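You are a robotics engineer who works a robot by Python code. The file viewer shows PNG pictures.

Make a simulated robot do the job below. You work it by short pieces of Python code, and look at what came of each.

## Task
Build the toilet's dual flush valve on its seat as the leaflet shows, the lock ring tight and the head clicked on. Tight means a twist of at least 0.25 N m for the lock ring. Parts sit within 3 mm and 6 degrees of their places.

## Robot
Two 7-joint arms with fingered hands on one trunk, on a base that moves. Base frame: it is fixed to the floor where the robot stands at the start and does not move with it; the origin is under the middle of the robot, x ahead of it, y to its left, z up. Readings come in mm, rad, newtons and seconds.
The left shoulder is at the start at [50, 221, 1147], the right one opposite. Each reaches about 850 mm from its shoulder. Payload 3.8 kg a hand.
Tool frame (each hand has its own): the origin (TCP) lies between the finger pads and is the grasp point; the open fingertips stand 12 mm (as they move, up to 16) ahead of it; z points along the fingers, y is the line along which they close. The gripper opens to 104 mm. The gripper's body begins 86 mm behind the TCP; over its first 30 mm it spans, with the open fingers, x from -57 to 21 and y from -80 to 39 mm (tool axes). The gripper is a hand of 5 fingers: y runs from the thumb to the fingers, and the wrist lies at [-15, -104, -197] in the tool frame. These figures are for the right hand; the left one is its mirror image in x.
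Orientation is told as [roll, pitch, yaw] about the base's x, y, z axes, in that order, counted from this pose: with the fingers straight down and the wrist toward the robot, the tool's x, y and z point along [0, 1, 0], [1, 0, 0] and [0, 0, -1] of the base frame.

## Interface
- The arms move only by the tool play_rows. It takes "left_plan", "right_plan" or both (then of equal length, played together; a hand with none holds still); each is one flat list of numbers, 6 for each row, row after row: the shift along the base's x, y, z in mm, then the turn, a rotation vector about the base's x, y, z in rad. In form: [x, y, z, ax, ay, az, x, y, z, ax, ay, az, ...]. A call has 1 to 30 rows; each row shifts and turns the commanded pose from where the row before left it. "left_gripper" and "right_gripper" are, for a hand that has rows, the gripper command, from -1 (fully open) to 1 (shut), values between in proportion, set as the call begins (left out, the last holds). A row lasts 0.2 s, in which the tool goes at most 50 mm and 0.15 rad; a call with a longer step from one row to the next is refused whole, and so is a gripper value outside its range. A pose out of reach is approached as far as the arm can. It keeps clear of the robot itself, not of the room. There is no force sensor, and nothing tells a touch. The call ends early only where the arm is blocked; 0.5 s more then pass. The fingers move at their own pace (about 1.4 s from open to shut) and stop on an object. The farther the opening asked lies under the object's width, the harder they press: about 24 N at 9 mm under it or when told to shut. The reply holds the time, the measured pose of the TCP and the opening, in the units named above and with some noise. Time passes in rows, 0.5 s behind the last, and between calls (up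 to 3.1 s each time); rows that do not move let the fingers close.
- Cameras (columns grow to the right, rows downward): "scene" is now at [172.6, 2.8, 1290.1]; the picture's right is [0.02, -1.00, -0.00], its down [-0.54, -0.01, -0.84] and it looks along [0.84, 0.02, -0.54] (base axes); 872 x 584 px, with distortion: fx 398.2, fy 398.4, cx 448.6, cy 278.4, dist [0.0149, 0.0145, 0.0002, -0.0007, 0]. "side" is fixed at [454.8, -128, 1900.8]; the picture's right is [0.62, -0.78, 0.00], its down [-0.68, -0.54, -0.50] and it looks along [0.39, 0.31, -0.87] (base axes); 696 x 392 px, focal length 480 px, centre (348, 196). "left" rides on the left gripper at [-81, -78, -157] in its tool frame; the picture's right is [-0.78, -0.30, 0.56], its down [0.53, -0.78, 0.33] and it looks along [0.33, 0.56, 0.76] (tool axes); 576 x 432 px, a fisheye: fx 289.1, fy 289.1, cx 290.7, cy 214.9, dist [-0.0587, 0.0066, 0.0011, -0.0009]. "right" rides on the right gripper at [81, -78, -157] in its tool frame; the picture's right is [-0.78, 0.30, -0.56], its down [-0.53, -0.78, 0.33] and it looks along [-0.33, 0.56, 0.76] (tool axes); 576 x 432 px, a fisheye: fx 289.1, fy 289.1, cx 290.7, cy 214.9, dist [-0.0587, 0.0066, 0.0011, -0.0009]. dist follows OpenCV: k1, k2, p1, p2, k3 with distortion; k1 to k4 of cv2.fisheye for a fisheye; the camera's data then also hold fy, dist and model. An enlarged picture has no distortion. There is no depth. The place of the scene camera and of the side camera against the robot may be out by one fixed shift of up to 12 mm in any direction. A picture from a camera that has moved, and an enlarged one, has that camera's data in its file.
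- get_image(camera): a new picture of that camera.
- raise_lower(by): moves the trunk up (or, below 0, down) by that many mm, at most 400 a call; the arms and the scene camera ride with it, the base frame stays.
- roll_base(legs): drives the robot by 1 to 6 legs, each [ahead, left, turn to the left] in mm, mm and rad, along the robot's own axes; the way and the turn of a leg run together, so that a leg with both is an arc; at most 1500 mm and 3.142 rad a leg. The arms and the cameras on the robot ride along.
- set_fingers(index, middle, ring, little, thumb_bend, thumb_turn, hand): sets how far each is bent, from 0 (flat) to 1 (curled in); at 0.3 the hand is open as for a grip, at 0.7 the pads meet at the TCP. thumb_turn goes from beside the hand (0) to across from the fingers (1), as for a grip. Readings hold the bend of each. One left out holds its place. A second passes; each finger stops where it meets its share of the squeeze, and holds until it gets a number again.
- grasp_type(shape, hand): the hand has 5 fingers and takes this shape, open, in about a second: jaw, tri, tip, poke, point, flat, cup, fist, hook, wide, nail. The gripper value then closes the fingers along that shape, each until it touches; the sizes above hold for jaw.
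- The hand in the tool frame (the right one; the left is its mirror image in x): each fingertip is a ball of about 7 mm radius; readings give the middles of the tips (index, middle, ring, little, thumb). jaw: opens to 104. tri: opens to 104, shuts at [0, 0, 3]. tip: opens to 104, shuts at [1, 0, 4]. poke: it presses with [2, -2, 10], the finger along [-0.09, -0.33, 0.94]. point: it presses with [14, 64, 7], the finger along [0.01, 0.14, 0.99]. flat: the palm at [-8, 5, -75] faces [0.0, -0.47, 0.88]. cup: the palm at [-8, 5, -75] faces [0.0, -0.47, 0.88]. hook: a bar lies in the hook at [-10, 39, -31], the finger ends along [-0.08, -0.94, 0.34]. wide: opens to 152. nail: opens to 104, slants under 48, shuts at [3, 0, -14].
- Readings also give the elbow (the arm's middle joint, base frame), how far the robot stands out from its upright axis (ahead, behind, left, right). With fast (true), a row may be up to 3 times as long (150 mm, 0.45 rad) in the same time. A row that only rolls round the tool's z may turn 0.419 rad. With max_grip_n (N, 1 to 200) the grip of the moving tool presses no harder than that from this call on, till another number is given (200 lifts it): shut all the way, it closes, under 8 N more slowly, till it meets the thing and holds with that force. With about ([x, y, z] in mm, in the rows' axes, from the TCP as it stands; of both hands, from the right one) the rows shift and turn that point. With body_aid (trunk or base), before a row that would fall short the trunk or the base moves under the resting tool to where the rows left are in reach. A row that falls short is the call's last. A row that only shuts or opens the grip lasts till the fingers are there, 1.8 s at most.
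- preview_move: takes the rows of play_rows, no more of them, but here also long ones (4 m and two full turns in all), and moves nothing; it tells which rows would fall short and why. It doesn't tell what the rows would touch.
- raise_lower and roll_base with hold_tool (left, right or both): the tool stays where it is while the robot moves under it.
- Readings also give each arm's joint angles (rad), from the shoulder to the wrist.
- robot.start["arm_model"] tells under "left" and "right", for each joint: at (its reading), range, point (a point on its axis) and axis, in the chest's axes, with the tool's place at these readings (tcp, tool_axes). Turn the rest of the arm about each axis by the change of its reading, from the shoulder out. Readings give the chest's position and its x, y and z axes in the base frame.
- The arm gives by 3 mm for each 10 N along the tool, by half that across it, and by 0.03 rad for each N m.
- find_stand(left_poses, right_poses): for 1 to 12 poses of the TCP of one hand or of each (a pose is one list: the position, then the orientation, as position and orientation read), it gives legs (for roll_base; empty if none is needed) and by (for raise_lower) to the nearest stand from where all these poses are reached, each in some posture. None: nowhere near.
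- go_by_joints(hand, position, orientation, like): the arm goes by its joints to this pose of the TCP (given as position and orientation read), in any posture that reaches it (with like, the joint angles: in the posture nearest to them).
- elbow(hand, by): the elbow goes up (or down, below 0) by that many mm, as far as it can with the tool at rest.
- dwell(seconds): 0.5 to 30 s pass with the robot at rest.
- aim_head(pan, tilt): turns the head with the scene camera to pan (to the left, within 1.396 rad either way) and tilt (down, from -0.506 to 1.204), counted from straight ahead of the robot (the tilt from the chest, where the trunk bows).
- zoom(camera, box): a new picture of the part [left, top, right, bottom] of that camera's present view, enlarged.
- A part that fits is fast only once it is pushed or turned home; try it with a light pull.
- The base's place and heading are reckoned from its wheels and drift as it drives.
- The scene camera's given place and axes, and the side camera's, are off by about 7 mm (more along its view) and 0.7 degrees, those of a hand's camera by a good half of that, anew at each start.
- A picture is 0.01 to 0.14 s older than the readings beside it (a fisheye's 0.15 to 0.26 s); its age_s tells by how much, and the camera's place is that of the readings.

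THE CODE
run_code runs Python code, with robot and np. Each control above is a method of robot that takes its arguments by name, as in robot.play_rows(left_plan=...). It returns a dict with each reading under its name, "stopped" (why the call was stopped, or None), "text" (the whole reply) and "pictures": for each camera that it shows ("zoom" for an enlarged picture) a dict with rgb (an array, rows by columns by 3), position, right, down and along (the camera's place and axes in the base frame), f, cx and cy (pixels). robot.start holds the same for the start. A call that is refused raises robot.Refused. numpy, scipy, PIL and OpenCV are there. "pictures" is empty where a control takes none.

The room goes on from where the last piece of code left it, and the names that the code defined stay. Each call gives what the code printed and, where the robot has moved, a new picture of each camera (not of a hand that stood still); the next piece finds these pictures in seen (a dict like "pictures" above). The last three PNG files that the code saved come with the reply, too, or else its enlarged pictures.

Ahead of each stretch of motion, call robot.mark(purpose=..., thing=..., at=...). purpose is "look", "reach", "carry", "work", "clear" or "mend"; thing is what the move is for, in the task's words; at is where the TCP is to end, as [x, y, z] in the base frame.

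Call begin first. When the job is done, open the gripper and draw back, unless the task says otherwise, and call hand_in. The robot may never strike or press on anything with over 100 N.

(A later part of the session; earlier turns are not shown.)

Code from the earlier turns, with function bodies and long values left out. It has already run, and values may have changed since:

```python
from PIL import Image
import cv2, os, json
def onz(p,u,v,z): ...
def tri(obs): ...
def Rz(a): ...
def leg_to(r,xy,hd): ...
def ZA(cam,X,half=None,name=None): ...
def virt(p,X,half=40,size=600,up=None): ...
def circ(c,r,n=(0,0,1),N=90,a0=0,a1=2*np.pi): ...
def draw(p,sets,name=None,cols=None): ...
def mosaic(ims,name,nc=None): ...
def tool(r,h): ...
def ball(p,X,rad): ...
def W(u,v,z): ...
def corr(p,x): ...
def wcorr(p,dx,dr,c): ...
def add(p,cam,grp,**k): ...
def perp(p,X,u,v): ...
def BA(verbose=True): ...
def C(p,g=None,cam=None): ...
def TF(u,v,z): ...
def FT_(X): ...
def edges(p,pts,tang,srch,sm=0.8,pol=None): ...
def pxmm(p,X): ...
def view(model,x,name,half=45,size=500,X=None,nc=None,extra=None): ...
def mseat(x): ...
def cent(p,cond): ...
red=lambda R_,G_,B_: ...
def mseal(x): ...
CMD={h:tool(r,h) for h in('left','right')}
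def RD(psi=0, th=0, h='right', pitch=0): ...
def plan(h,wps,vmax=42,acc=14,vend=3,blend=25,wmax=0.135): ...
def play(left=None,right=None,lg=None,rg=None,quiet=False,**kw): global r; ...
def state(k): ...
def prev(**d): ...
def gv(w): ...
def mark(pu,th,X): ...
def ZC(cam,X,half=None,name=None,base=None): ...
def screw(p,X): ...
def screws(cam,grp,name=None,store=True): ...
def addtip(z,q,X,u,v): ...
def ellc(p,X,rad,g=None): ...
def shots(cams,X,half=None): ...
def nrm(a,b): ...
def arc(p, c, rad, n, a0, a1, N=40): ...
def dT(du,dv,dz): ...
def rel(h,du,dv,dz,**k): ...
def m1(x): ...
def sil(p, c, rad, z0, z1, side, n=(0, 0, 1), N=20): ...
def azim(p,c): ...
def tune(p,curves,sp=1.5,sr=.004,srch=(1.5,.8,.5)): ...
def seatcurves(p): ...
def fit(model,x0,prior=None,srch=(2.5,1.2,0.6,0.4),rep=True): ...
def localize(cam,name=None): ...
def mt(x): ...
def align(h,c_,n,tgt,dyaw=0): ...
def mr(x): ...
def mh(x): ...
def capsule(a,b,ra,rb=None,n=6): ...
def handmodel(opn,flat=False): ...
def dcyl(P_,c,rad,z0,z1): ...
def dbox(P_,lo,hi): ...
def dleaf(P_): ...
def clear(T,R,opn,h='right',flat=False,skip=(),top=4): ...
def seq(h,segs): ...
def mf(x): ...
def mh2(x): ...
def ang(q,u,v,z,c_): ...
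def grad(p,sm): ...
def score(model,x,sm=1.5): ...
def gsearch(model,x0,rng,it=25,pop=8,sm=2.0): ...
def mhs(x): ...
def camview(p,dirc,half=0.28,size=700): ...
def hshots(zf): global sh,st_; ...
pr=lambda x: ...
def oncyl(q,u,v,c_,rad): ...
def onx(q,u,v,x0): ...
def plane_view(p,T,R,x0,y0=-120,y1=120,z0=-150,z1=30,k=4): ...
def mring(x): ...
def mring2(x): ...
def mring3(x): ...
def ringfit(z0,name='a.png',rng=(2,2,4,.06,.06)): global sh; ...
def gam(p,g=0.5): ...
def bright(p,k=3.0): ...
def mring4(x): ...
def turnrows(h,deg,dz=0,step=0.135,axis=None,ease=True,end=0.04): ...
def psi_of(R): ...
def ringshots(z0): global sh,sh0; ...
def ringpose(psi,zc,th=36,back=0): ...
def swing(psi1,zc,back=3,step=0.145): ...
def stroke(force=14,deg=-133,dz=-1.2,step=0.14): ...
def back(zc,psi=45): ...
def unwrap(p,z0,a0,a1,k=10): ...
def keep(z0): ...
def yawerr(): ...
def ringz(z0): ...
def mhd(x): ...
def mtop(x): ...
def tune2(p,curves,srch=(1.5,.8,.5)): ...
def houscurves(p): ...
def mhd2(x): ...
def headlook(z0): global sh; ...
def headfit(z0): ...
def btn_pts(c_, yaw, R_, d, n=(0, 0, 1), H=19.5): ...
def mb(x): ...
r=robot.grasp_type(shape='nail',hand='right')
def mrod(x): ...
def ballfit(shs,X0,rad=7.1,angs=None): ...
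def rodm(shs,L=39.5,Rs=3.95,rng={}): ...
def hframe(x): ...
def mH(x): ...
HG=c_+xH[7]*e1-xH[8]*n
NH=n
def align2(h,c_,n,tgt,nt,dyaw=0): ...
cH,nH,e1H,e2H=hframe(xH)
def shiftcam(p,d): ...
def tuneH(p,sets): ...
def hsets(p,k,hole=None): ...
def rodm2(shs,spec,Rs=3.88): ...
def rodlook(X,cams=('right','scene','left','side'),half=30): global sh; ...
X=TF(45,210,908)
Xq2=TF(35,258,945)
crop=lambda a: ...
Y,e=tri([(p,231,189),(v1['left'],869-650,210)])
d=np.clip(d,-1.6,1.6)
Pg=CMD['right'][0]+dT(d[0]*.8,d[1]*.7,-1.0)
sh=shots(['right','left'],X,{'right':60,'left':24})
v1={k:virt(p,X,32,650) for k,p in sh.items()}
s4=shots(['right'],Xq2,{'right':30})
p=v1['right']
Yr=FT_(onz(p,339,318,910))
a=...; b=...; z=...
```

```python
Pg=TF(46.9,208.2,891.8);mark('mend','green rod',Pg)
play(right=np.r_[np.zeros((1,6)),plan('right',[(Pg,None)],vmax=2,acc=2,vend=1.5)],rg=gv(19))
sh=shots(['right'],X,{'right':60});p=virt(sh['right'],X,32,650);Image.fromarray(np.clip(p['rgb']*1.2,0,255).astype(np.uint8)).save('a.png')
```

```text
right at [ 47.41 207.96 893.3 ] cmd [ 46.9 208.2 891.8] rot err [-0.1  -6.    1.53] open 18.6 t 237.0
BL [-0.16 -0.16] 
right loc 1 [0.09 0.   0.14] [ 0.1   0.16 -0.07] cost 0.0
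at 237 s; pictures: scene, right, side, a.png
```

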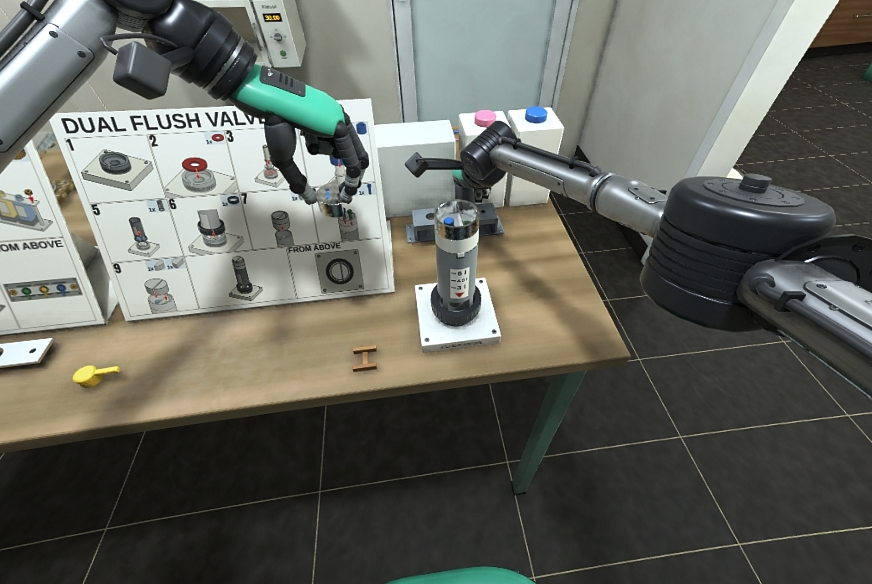

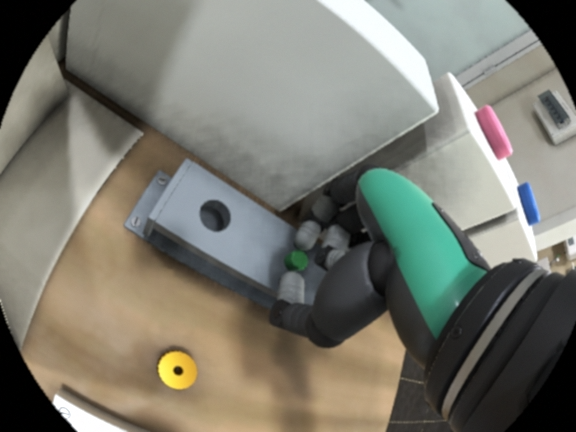

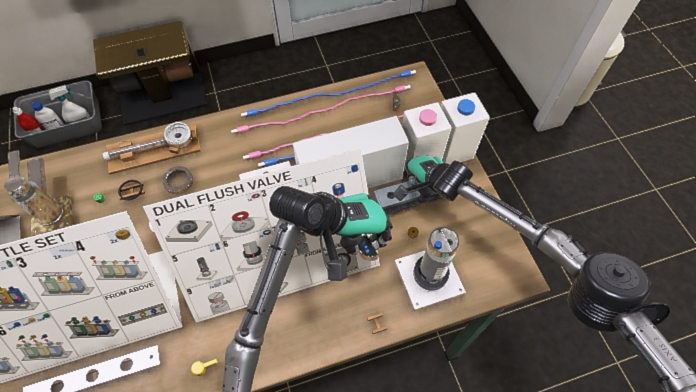

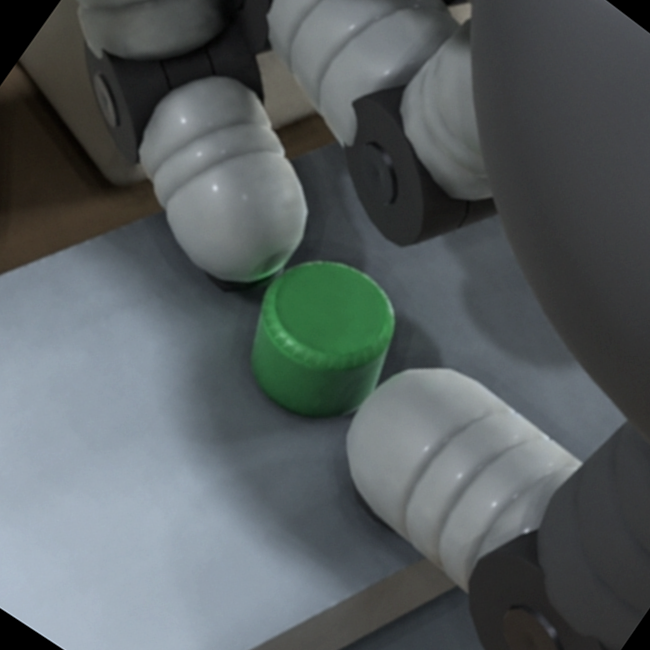

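```python
Pg=CMD['right'][0]+dT(1.2,0.6,-0.4);mark('reach','green rod',Pg)
play(right=np.r_[plan('right',[(Pg,None)],vmax=2,acc=2,vend=1.5),np.zeros((7,6))],rg=1,max_grip_n=6)
sh=shots(['right'],X,{'right':60});p=virt(sh['right'],X,32,650);Image.fromarray(np.clip(p['rgb']*1.2,0,255).astype(np.uint8)).save('a.png');print(r['right_fingertips'])
```

```text
right at [ 49.14 208.58 894.7 ] cmd [ 48.1 208.8 891.4] rot err [-0.07 -4.    1.53] open 8.3 t 239.4
BL [-0.21 -1.47] 
right loc 1 [ 0.13 -0.55  0.93] [0.94 0.83 0.36] cost 0.5
[[2.5, 11.3, -14.1], [-8.4, -3.1, -58.9], [-25.5, -4.5, -64.1], [-36.8, -6.6, -69.6], [1.8, -13.7, -15.3]]
at 239 s; pictures: scene, right, side, a.png
```

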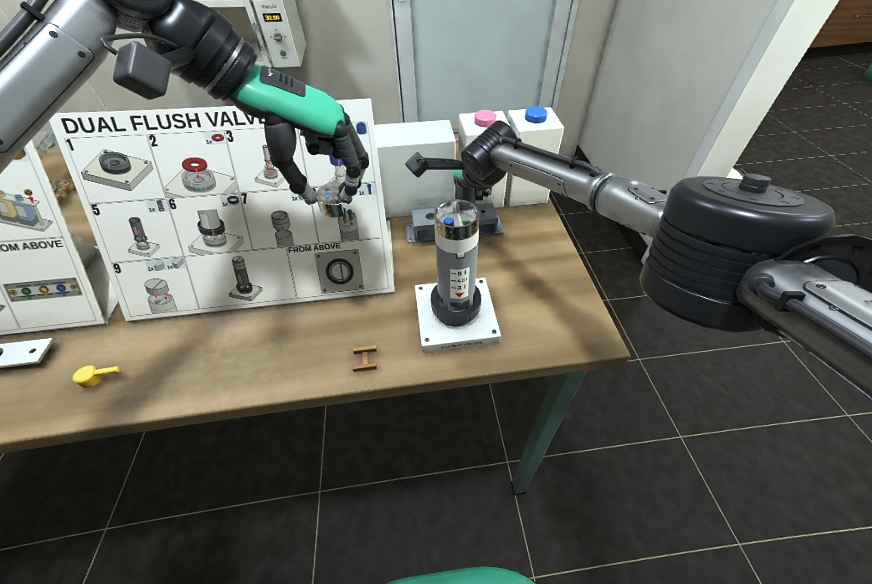

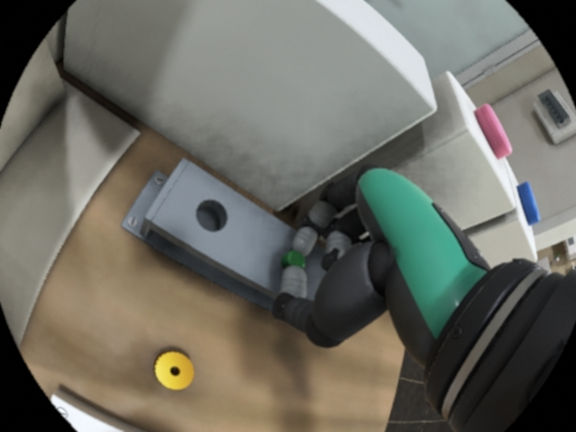

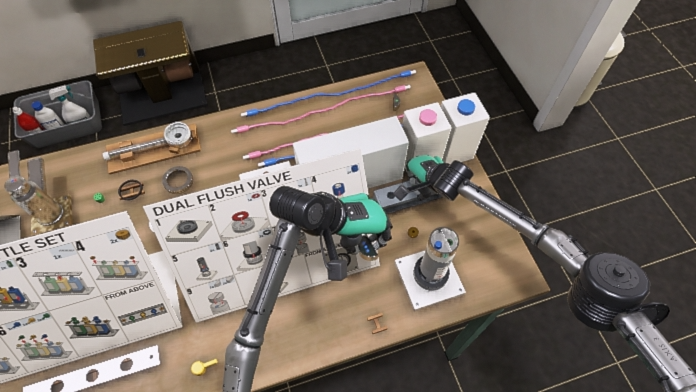

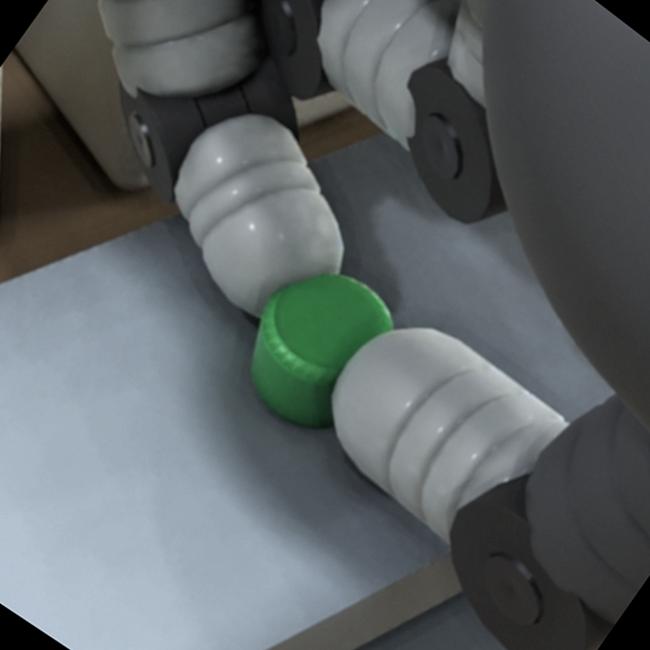

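```python
Pr=CMD['right'][0]+dT(0,0,40);mark('carry','green rod',Pr)
play(right=plan('right',[(Pr,None)],vmax=8,acc=4,vend=4));print(r['right_fingertips'])
X=TF(45,209,930)
sh=shots(['right','scene','left','side'],X,{'right':60,'left':24})
v1={k:virt(p,X,32,490) for k,p in sh.items()}
mosaic([np.clip(v['rgb']*1.2,0,255).astype(np.uint8) for v in v1.values()],'a.png',4)
```

```text
right at [ 49.37 207.66 932.6 ] cmd [ 48.1 208.8 931.4] rot err [-0.07 -4.    1.53] open 8.0 t 241.1
[[3.1, 9.9, -13.7], [-8.4, -3.1, -58.9], [-25.5, -4.5, -64.1], [-36.8, -6.6, -69.6], [1.8, -13.7, -15.3]]
BL [ 0.41 -2.28] 
right loc 1 [-0.14 -1.19  1.12] [1.72 0.96 1.25] cost 1.2
FL [ 0.01 -0.12] FR [-0.01 -0.21] BL [-0.05  0.14] BR [0.07 0.04] 
scene loc 4 [-0.27 -0.48  0.59] [-0.78  0.37 -0.54] cost 0.7
FL [-0.18 -0.08] FR [-0.5  -0.11] BL [-0.26 -0.28] 
left loc 3 [-0.17  0.09 -0.57] [ 0.55 -0.62 -0.13] cost 0.3
FL [-0.17 -0.3 ] FR [-0.2  -0.29] BL [-0.1  -0.09] 
side loc 3 [ 0.03 -0.11  0.06] [ 0.11  0.02 -0.08] cost 1.1
at 241 s; pictures: scene, right, side, a.png
```

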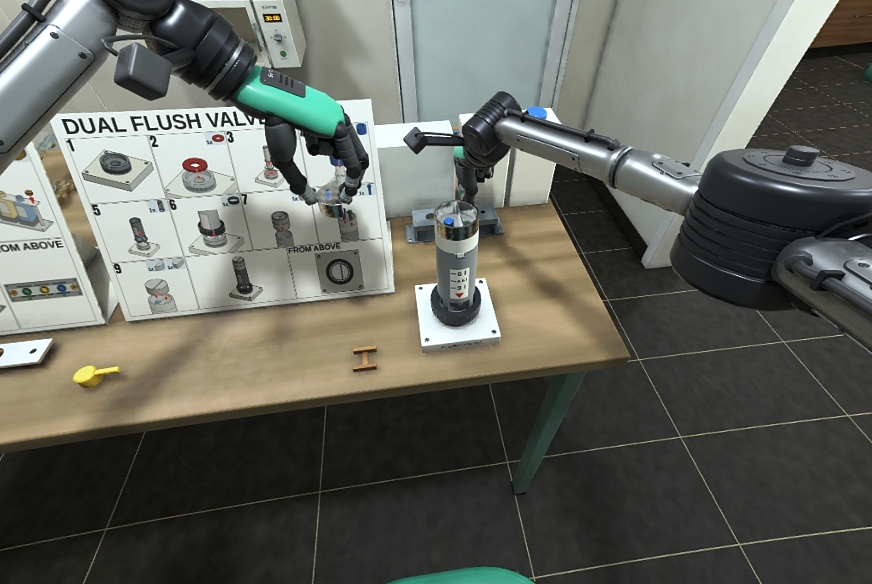

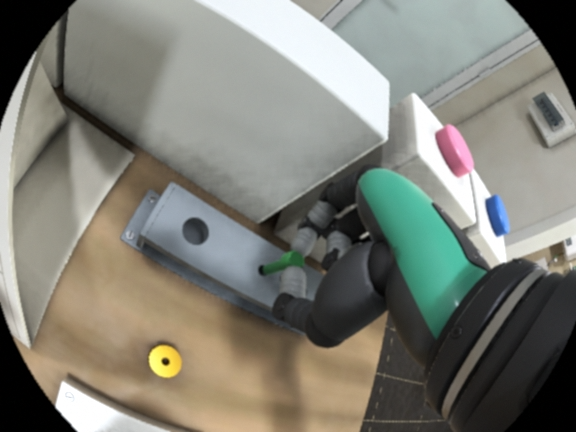

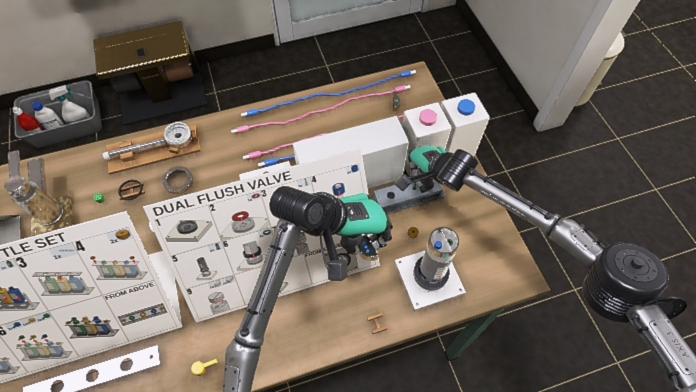

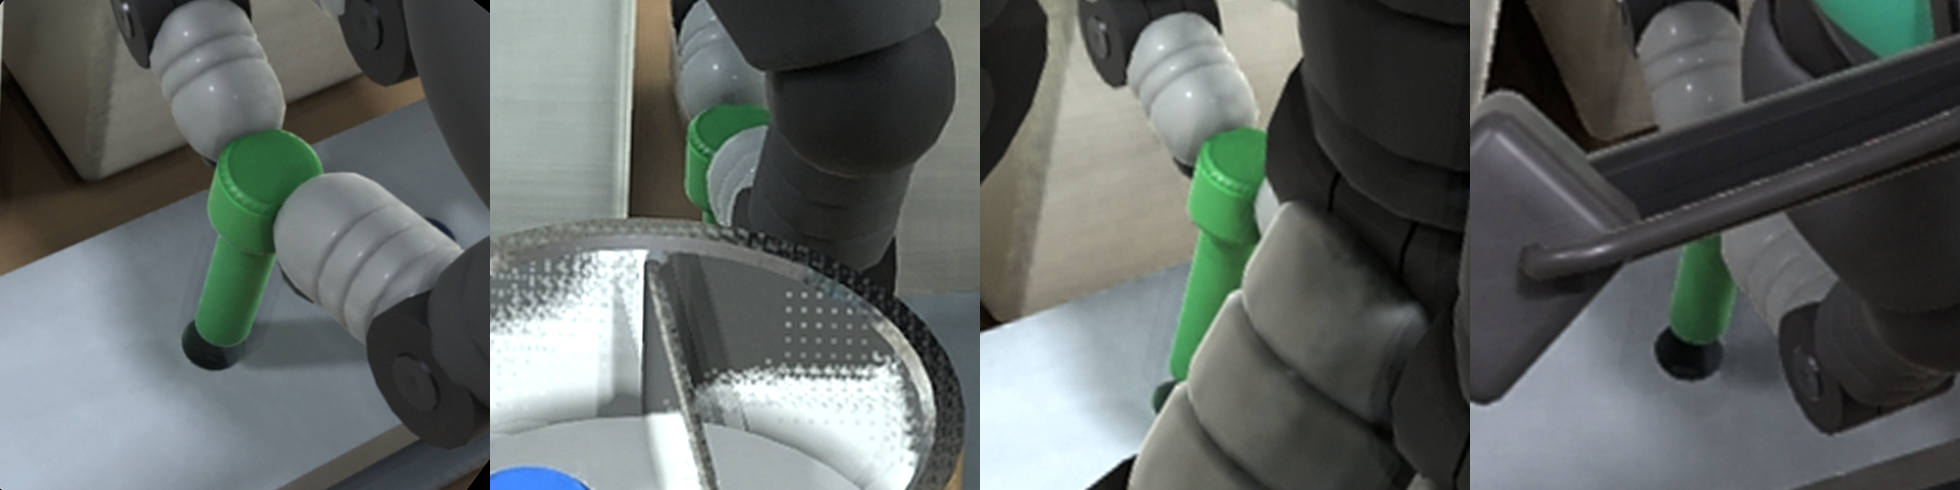

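```python
m=rodm2(sh,dict(right=dict(R=(2,16),L=(2,22),tip=1,top=1,head=1),scene=dict(top=1),left=dict(L=(4,25),head=1),side=dict(R=(2,12),L=(2,18),tip=1)))
x0=gsearch(m,[45.5,208.5,909.8,0,0],[2.5,2.5,1.5,.06,.06],it=30);xt=fit(m,x0,srch=(.6,.4,.3),prior=lambda x:[(x[2]-909.8)/1.]);print(xt,xt[3:5]*1000)
mosaic([draw(v1[k],[np.vstack([pts for q,pts in m(xt) if q is p])]) for k,p in sh.items()],'a.png',4)
P1,R1=align2('right',TF(*xt[:3]),nrm(*xt[3:5]),HG+6*NH+dT(1.3,-.3,0),NH,np.radians(5));print(FT_(P1))
rr=seq('right',[([(CMD['right'][0]+dT(0,-8,25),None),(TF(35,120,1085),R1),(P1+dT(0,0,48),None),(P1+dT(0,0,25),None),(P1,None)],dict(vmax=32,acc=5.5,vend=2,blend=25))])
pp=CMD['right'][0]+np.cumsum(rr[:,:3],0);print(np.round([FT_(p) for p in pp]).tolist())
```

```text
gs 3.54 [ 44.91 209.08 909.46  -0.01  -0.01]
fit med [(0.02, 13), (0.03, 16), (0.03, 11), (0.05, 14), (0.07, 13), (0.03, 9), (0.11, 9), (None, 0), (0.42, 5), (0.5, 3), (0.28, 4)]
[ 44.52 208.97 909.85  -0.    -0.03] [ -1.02 -26.17]
[  17.76    0.25 1081.34]
[[48.0, 208.0, 935.0], [48.0, 205.0, 944.0], [48.0, 199.0, 957.0], [46.0, 189.0, 975.0], [44.0, 176.0, 996.0], [41.0, 159.0, 1022.0], [39.0, 143.0, 1049.0], [36.0, 125.0, 1075.0], [32.0, 101.0, 1092.0], [28.0, 72.0, 1103.0], [24.0, 42.0, 1114.0], [20.0, 15.0, 1124.0], [18.0, 1.0, 1121.0], [18.0, 0.0, 1104.0], [18.0, 0.0, 1091.0], [18.0, 0.0, 1083.0], [18.0, 0.0, 1081.0]]
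at 241 s; pictures: a.png
```

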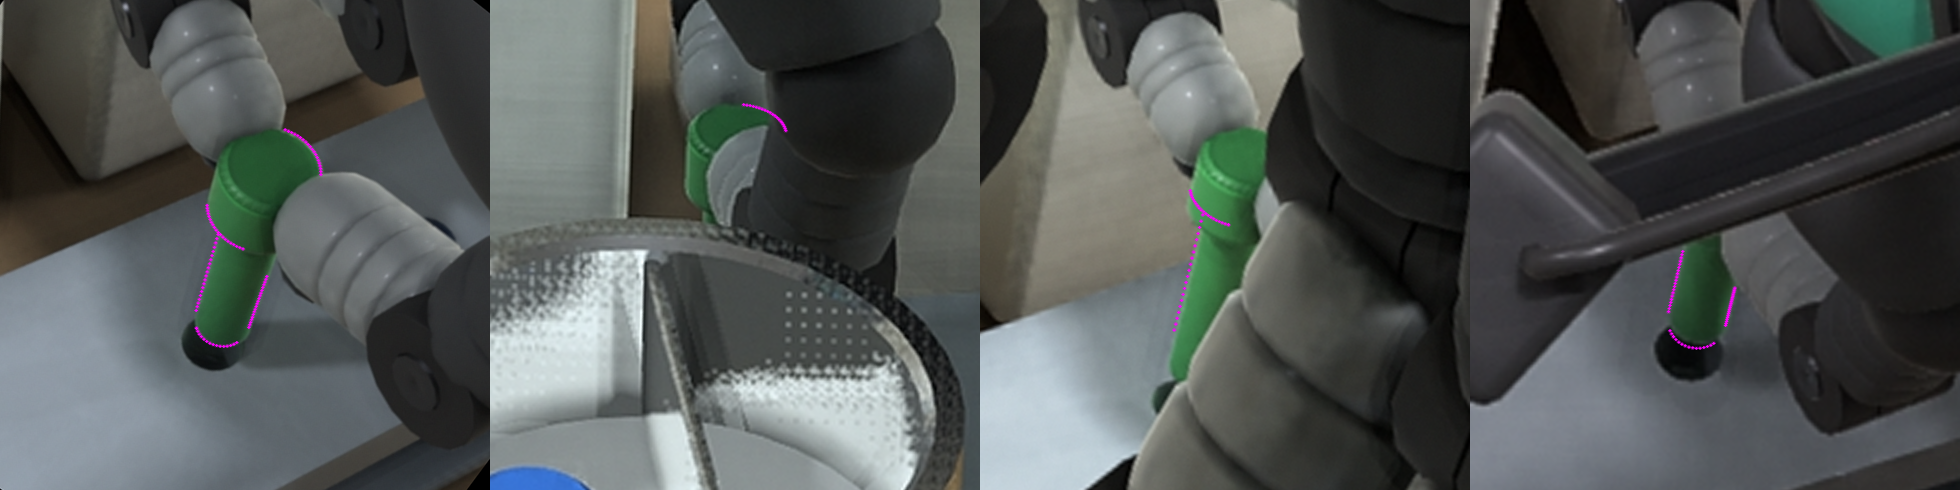

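```python
mark('carry','green rod',P1)
play(right=rr)
X=HG+12*NH
sh=shots(['right','scene','left','side'],X,{'right':60,'left':45})
st={k:tuneH(p,hsets(p,k)) for k,p in sh.items()}
m=rodm2(st,dict(right=dict(R=(6,16),L=(8,22),top=1,head=1),scene=dict(R=(2,6),L=(2,25),tip=1),left=dict(R=(14,25),L=(14,25),head=1),side=dict(L=(10,18),top=1,head=1)))
x0=gsearch(m,[13.5,-.5,1061,-.014,.016],[2.5,2.5,2.5,.05,.05],it=25);xt=fit(m,x0,srch=(.6,.4,.3));print(xt,xt[3:5]*1000,'hole',FT_(HG))
def brt(p,g=1.4): q=dict(p);q['rgb']=np.clip(p['rgb']*g,0,255).astype(np.uint8);return q
mosaic([draw(brt(virt(p,X,36,800)),[np.vstack([pts for q,pts in m(xt) if q is p]),np.vstack(hsets(p,k)),arc(p,HG,7.4,nH,0,360,40)]) for k,p in st.items()],'a.png',2)
```

```text
right at [  19.72    1.02 1084.8 ] cmd [  17.76    0.25 1081.34] rot err [-3.65 -3.1   3.01] open 8.0 t 244.8
FL [-1.33  1.74] BL [-1.38  1.6 ] 
right loc 2 [ 0.43  1.05 -0.82] [-2.29  0.3  -1.02] cost 1.1
FL [-0.02 -0.09] BL [-0.07  0.15] BR [-0.09  0.  ] 
scene loc 3 [-0.31 -0.27  0.18] [-0.45  0.56 -0.17] cost 0.5
FL [0.66 1.49] FR [-0.39  1.55] BL [0.59 1.18] 
left loc 3 [ 0.19  0.87 -2.36] [ 2.28  1.13 -1.86] cost 4.9
FL [-0.17 -0.29] BL [-0.1  -0.09] 
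side loc 2 [ 0.03 -0.09  0.06] [ 0.09  0.02 -0.03] cost 0.8
gs 3.84 [-0.36  0.87]
  shift [-0.39  0.87]
gs 4.81 [0.03 0.  ]
  shift [0.08 0.06]
gs 4.44 [ 0.9  -0.84]
  shift [ 0.88 -0.78]
gs 4.13 [-0.36  0.05]
  shift [-0.23  0.06]
gs 3.8 [  15.4    -2.15 1062.58   -0.02    0.04]
fit med [(0.1, 8), (0.03, 11), (0.06, 5), (0.03, 17), (0.02, 16), (0.11, 17), (0.32, 7), (0.02, 14), (0.05, 18), (0.04, 17), (0.18, 6), (0.04, 12), (0.35, 12)]
[  15.6    -1.98 1062.75   -0.03    0.03] [-32.58  26.87] hole [  13.29   -0.6  1053.77]
at 245 s; pictures: scene, right, side, a.png
```

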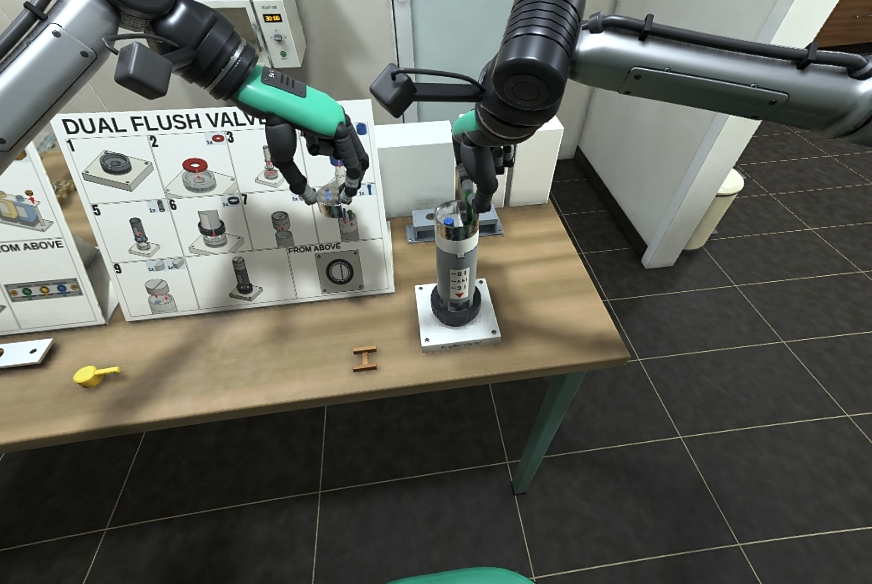

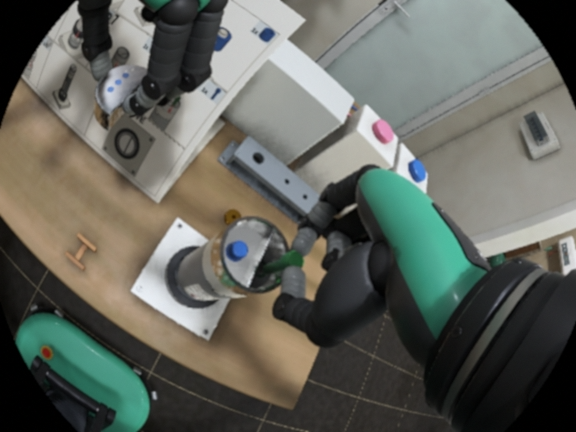

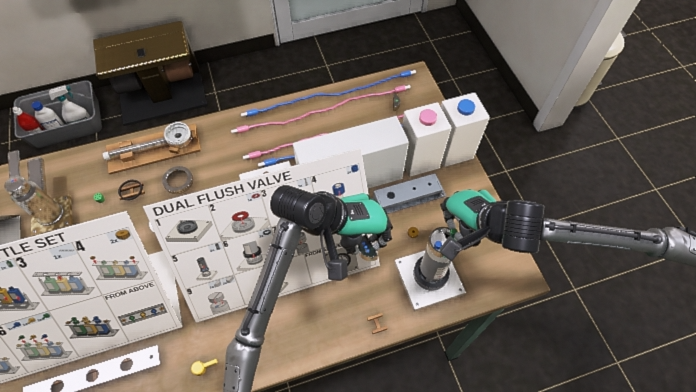

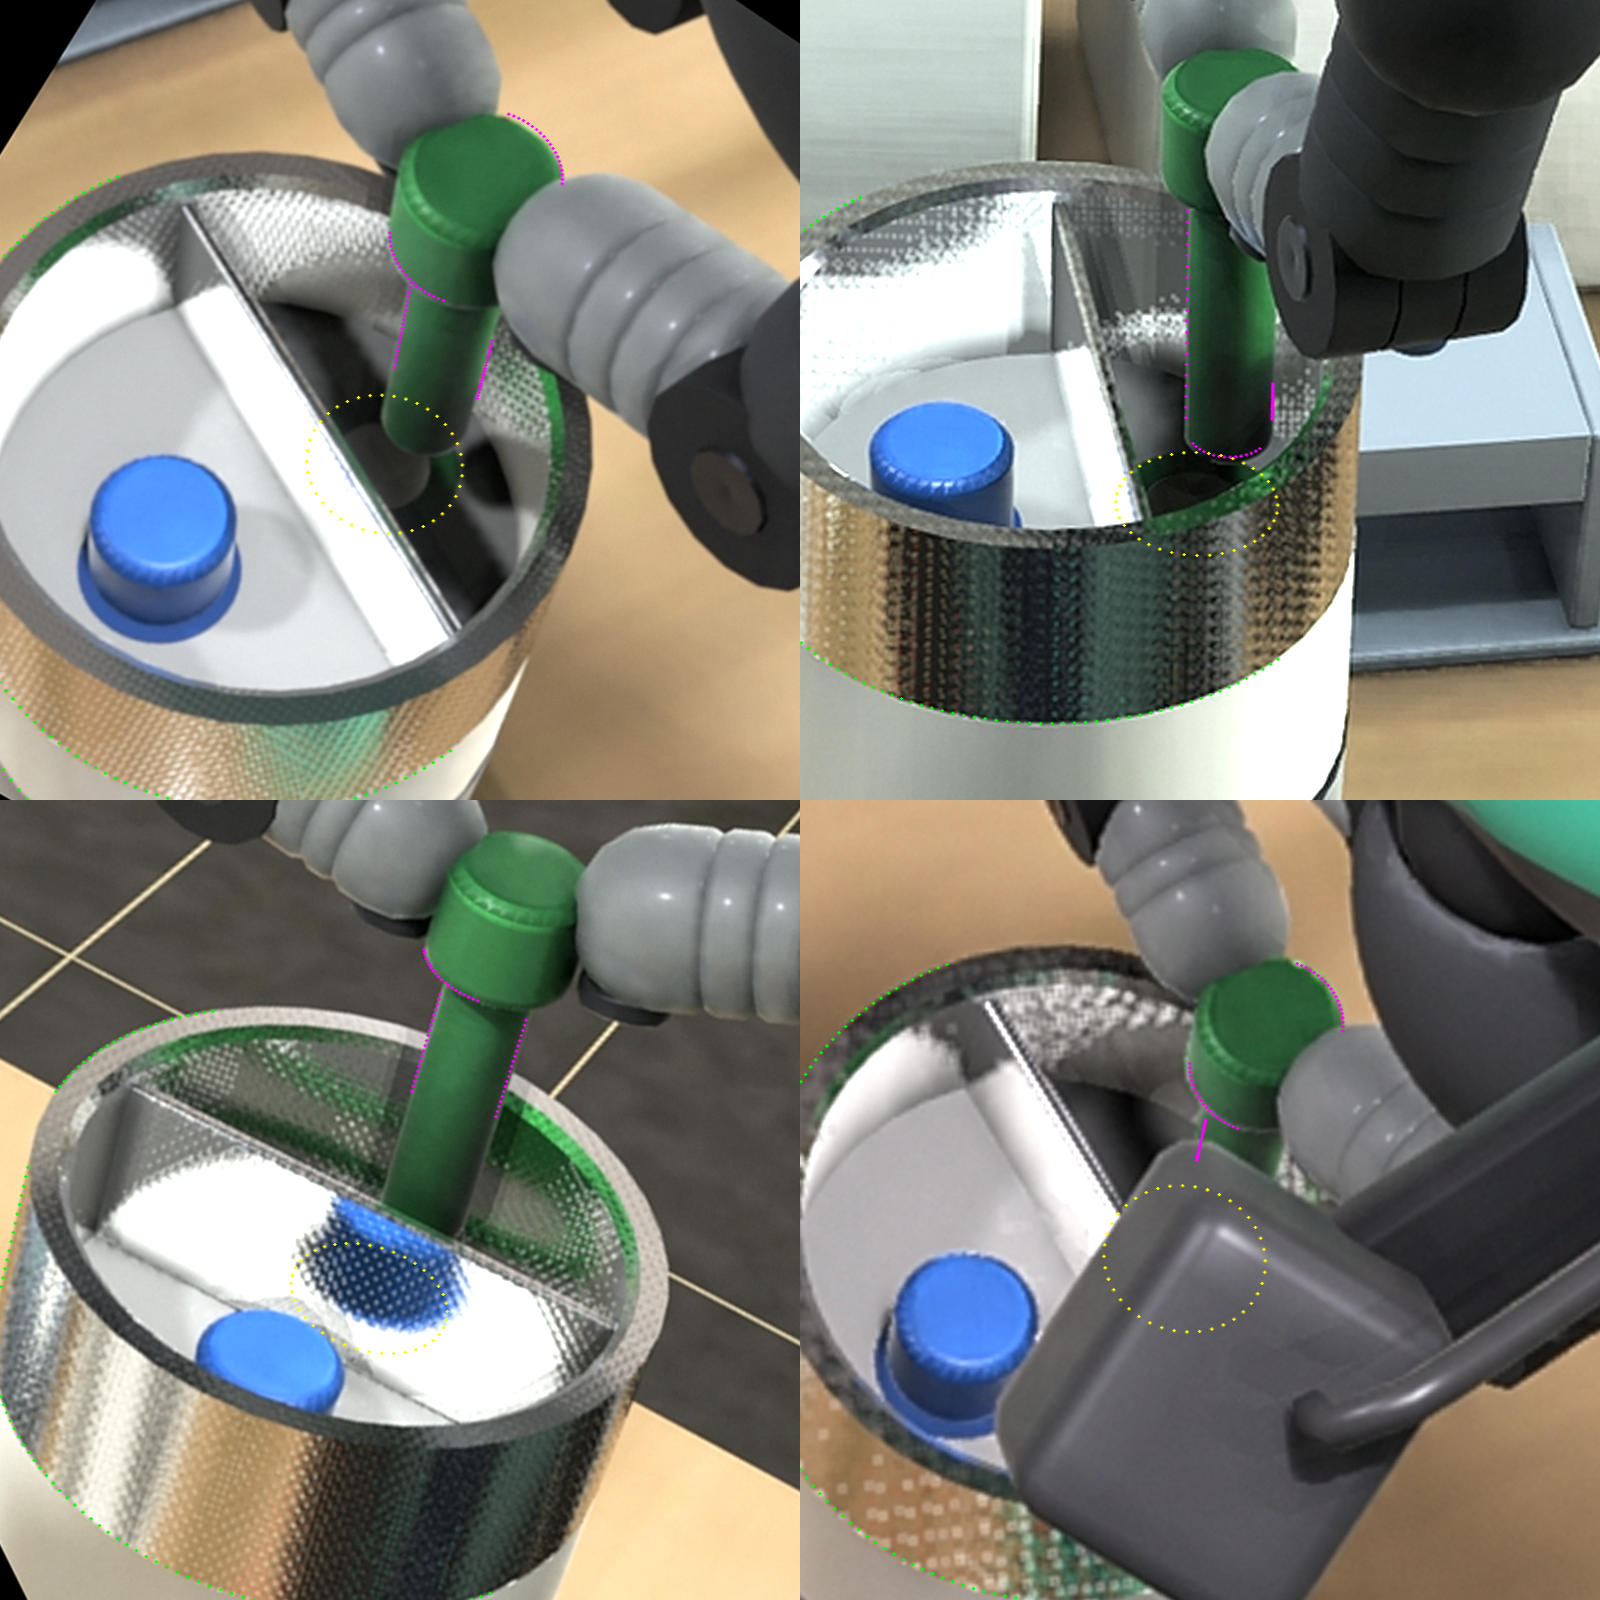

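```python
t_=TF(*xt[:3]);n_=nrm(*xt[3:5])
Pa,Ra=align2('right',t_,n_,HG+5*NH,NH);Pb=Pa-13.8*NH
mark('carry','green rod',Pb)
rr=seq('right',[([(Pa,Ra),(Pb,None)],dict(vmax=2.6,acc=1.8,vend=1.5,blend=1,wmax=.03))]);print(len(rr))
play(right=rr)
rodlook(X)
```

```text
9
right at [  17.26    1.36 1065.2 ] cmd [  15.93    1.28 1063.55] rot err [ 0.1  -0.75  7.39] open 7.7 t 246.9
FL [-0.15 -0.78] BL [-0.27 -0.82] 
right loc 2 [ 0.22 -0.29  0.26] [0.18 0.97 0.88] cost 0.2
FL [-0.07 -0.15] FR [-0.4  -0.27] BL [-0.13  0.11] BR [-0.14 -0.05] 
scene loc 4 [-0.14 -0.81 -0.06] [-1.15  0.38 -1.12] cost 2.0
FL [0.77 1.44] FR [-0.2   1.41] BL [0.7  1.17] 
left loc 3 [ 0.3   0.86 -2.14] [ 1.89  1.02 -1.97] cost 4.5
FL [-0.17 -0.28] BL [-0.1  -0.09] 
side loc 2 [ 0.03 -0.09  0.06] [ 0.09  0.02 -0.03] cost 0.7
at 247 s; pictures: scene, right, side, a.png
```

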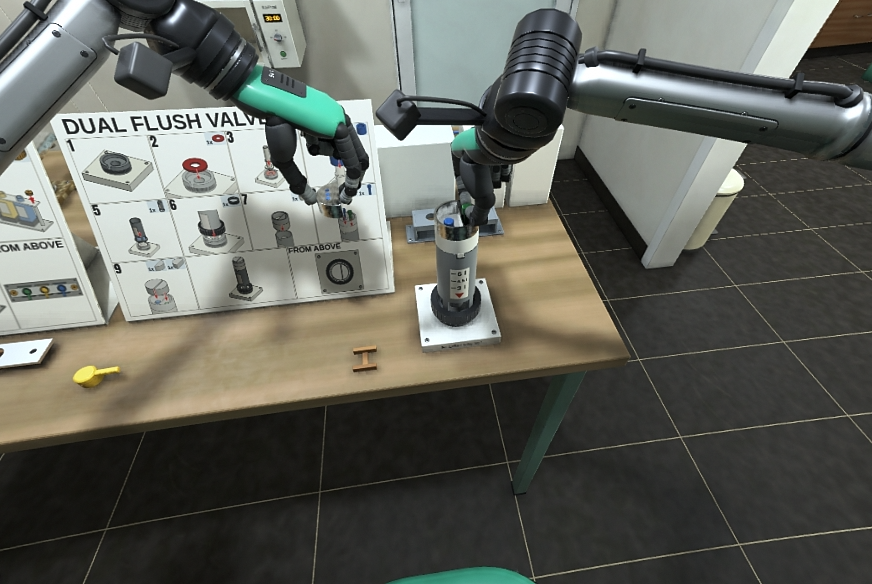

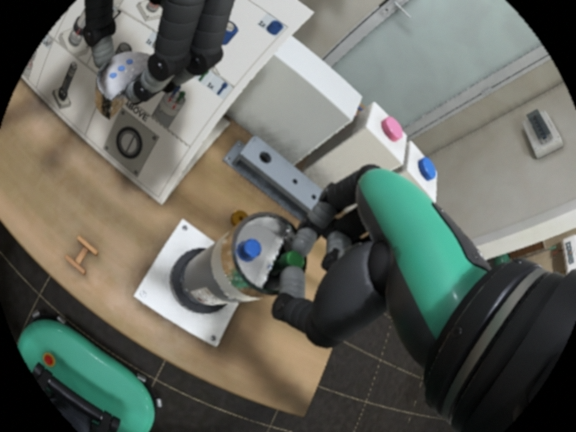

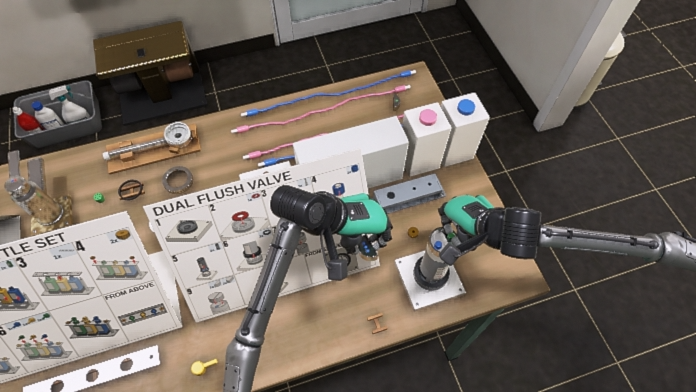

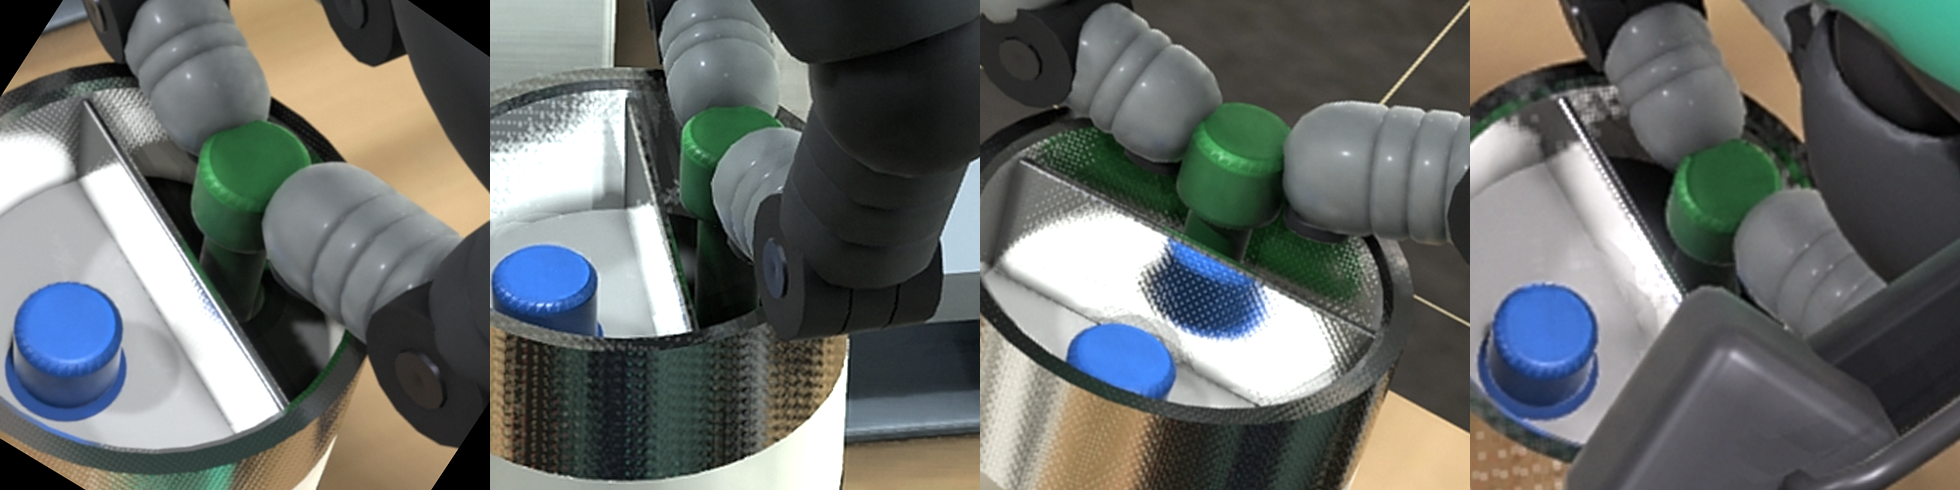

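```python
mark('clear','green rod',CMD['right'][0])
play(right=np.zeros((1,6)),rg=gv(18))
rodlook(X)
```

```text
right at [  17.09    1.25 1065.2 ] cmd [  15.93    1.28 1063.55] rot err [-3.96 -0.05  6.36] open 18.7 t 248.4
FL [-0.12 -0.93] BL [-0.24 -0.76] 
right loc 2 [ 0.   -0.27  0.81] [0.11 0.89 0.9 ] cost 0.4
FL [-0.09 -0.14] FR [-0.6  -0.39] BL [-0.14  0.11] BR [-0.09 -0.03] 
scene loc 4 [-0.01 -0.77  0.02] [-1.11  0.17 -1.11] cost 3.6
FL [0.69 1.47] FR [-0.28  1.45] BL [0.64 1.17] 
left loc 3 [ 0.27  0.82 -2.19] [ 1.96  1.05 -1.97] cost 4.3
FL [-0.17 -0.28] BL [-0.1  -0.09] 
side loc 2 [ 0.03 -0.09  0.06] [ 0.09  0.02 -0.03] cost 0.7
at 248 s; pictures: scene, right, side, a.png
```

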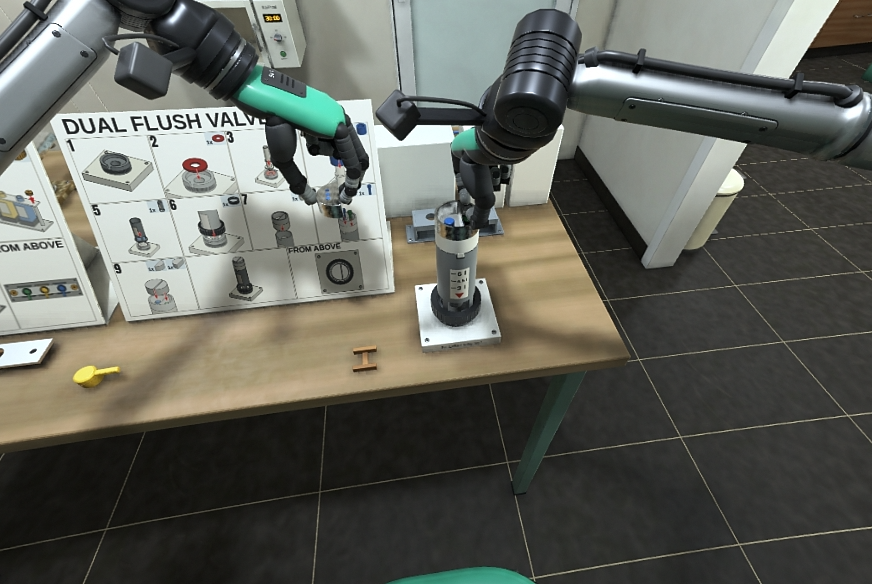

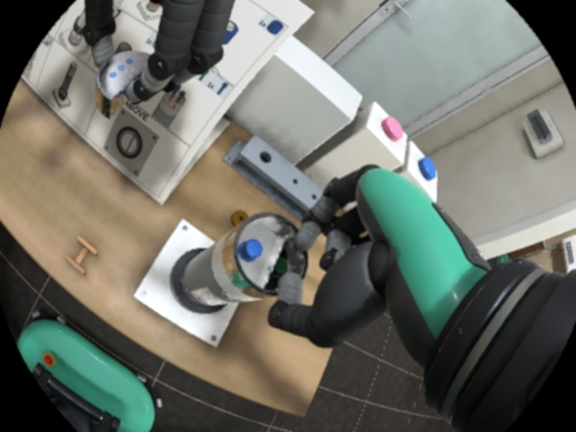

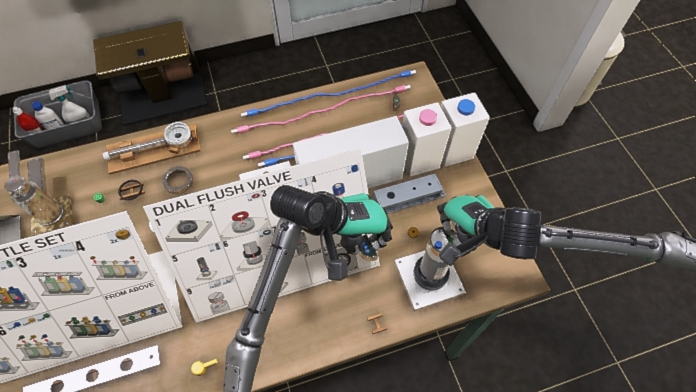

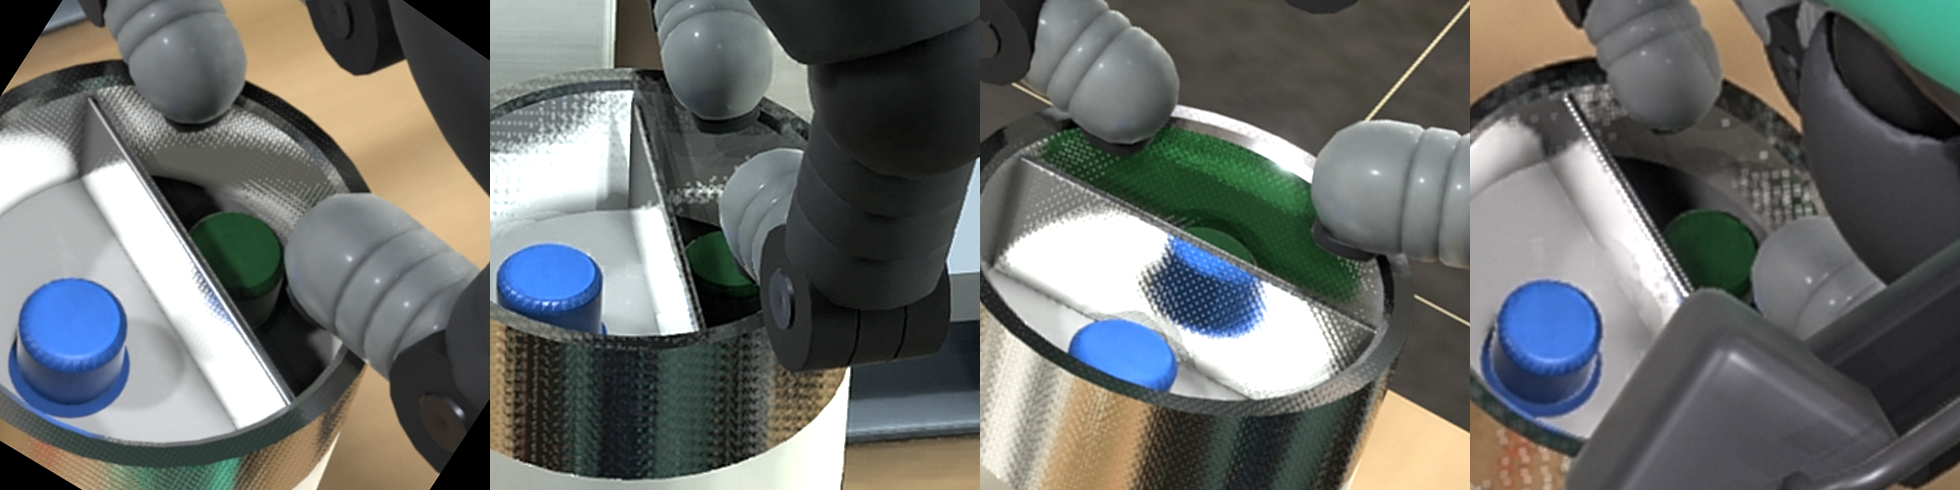

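```python
Xb=TF(-150,24,1097)
sb=shots(['left','right','scene','side'],Xb,{'left':65,'right':60})
vb={k:virt(p,Xb,40,490) for k,p in sb.items()}
mosaic([v['rgb'] for v in vb.values()],'a.png',4)
def dots(v,col='b'):
    a=v['rgb'].astype(float)
    s=(a[...,2]-np.maximum(a[...,0],a[...,1]*.9)) if col=='b' else (a[...,1]-np.maximum(a[...,0],a[...,2]))
    mk=(s>.5*np.percentile(s,99.8)).astype(np.uint8);n,lab,stt,cen=cv2.connectedComponentsWithStats(mk)
    return [(np.round(cen[i],1),stt[i,4]) for i in range(1,n) if stt[i,4]>60]
for k,v in vb.items(): print(k,dots(v))
```

```text
FL [0.71 1.46] FR [-0.29  1.45] BL [0.64 1.18] 
left loc 3 [ 0.28  0.85 -2.19] [ 2.03  1.04 -1.95] cost 4.6
FL [-0.12 -0.93] BL [-0.25 -0.76] 
right loc 2 [ 0.   -0.27  0.81] [0.11 0.89 0.89] cost 0.4
FL [-0.08 -0.14] FR [-0.6  -0.39] BL [-0.14  0.11] BR [-0.11 -0.05] 
scene loc 4 [-0.05 -0.78 -0.05] [-1.12  0.24 -1.16] cost 3.6
FL [-0.17 -0.29] BL [-0.1 -0.1] 
side loc 2 [ 0.03 -0.09  0.06] [ 0.09  0.02 -0.03] cost 0.8
left [(array([226.8, 204.6]), np.int32(475)), (array([254.5, 240.4]), np.int32(593)), (array([283.5, 277.6]), np.int32(629))]
right [(array([245.5, 198.9]), np.int32(355)), (array([224.1, 232.2]), np.int32(536)), (array([201.5, 267. ]), np.int32(571))]
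scene [(array([375. ,  26.2]), np.int32(539)), (array([238.8, 200.8]), np.int32(284)), (array([235.8, 228. ]), np.int32(386)), (array([232.9, 256. ]), np.int32(410))]
side [(array([235.5, 211.2]), np.int32(487)), (array([252.6, 253.7]), np.int32(662)), (array([269.5, 296.5]), np.int32(679))]
at 248 s; pictures: a.png
```

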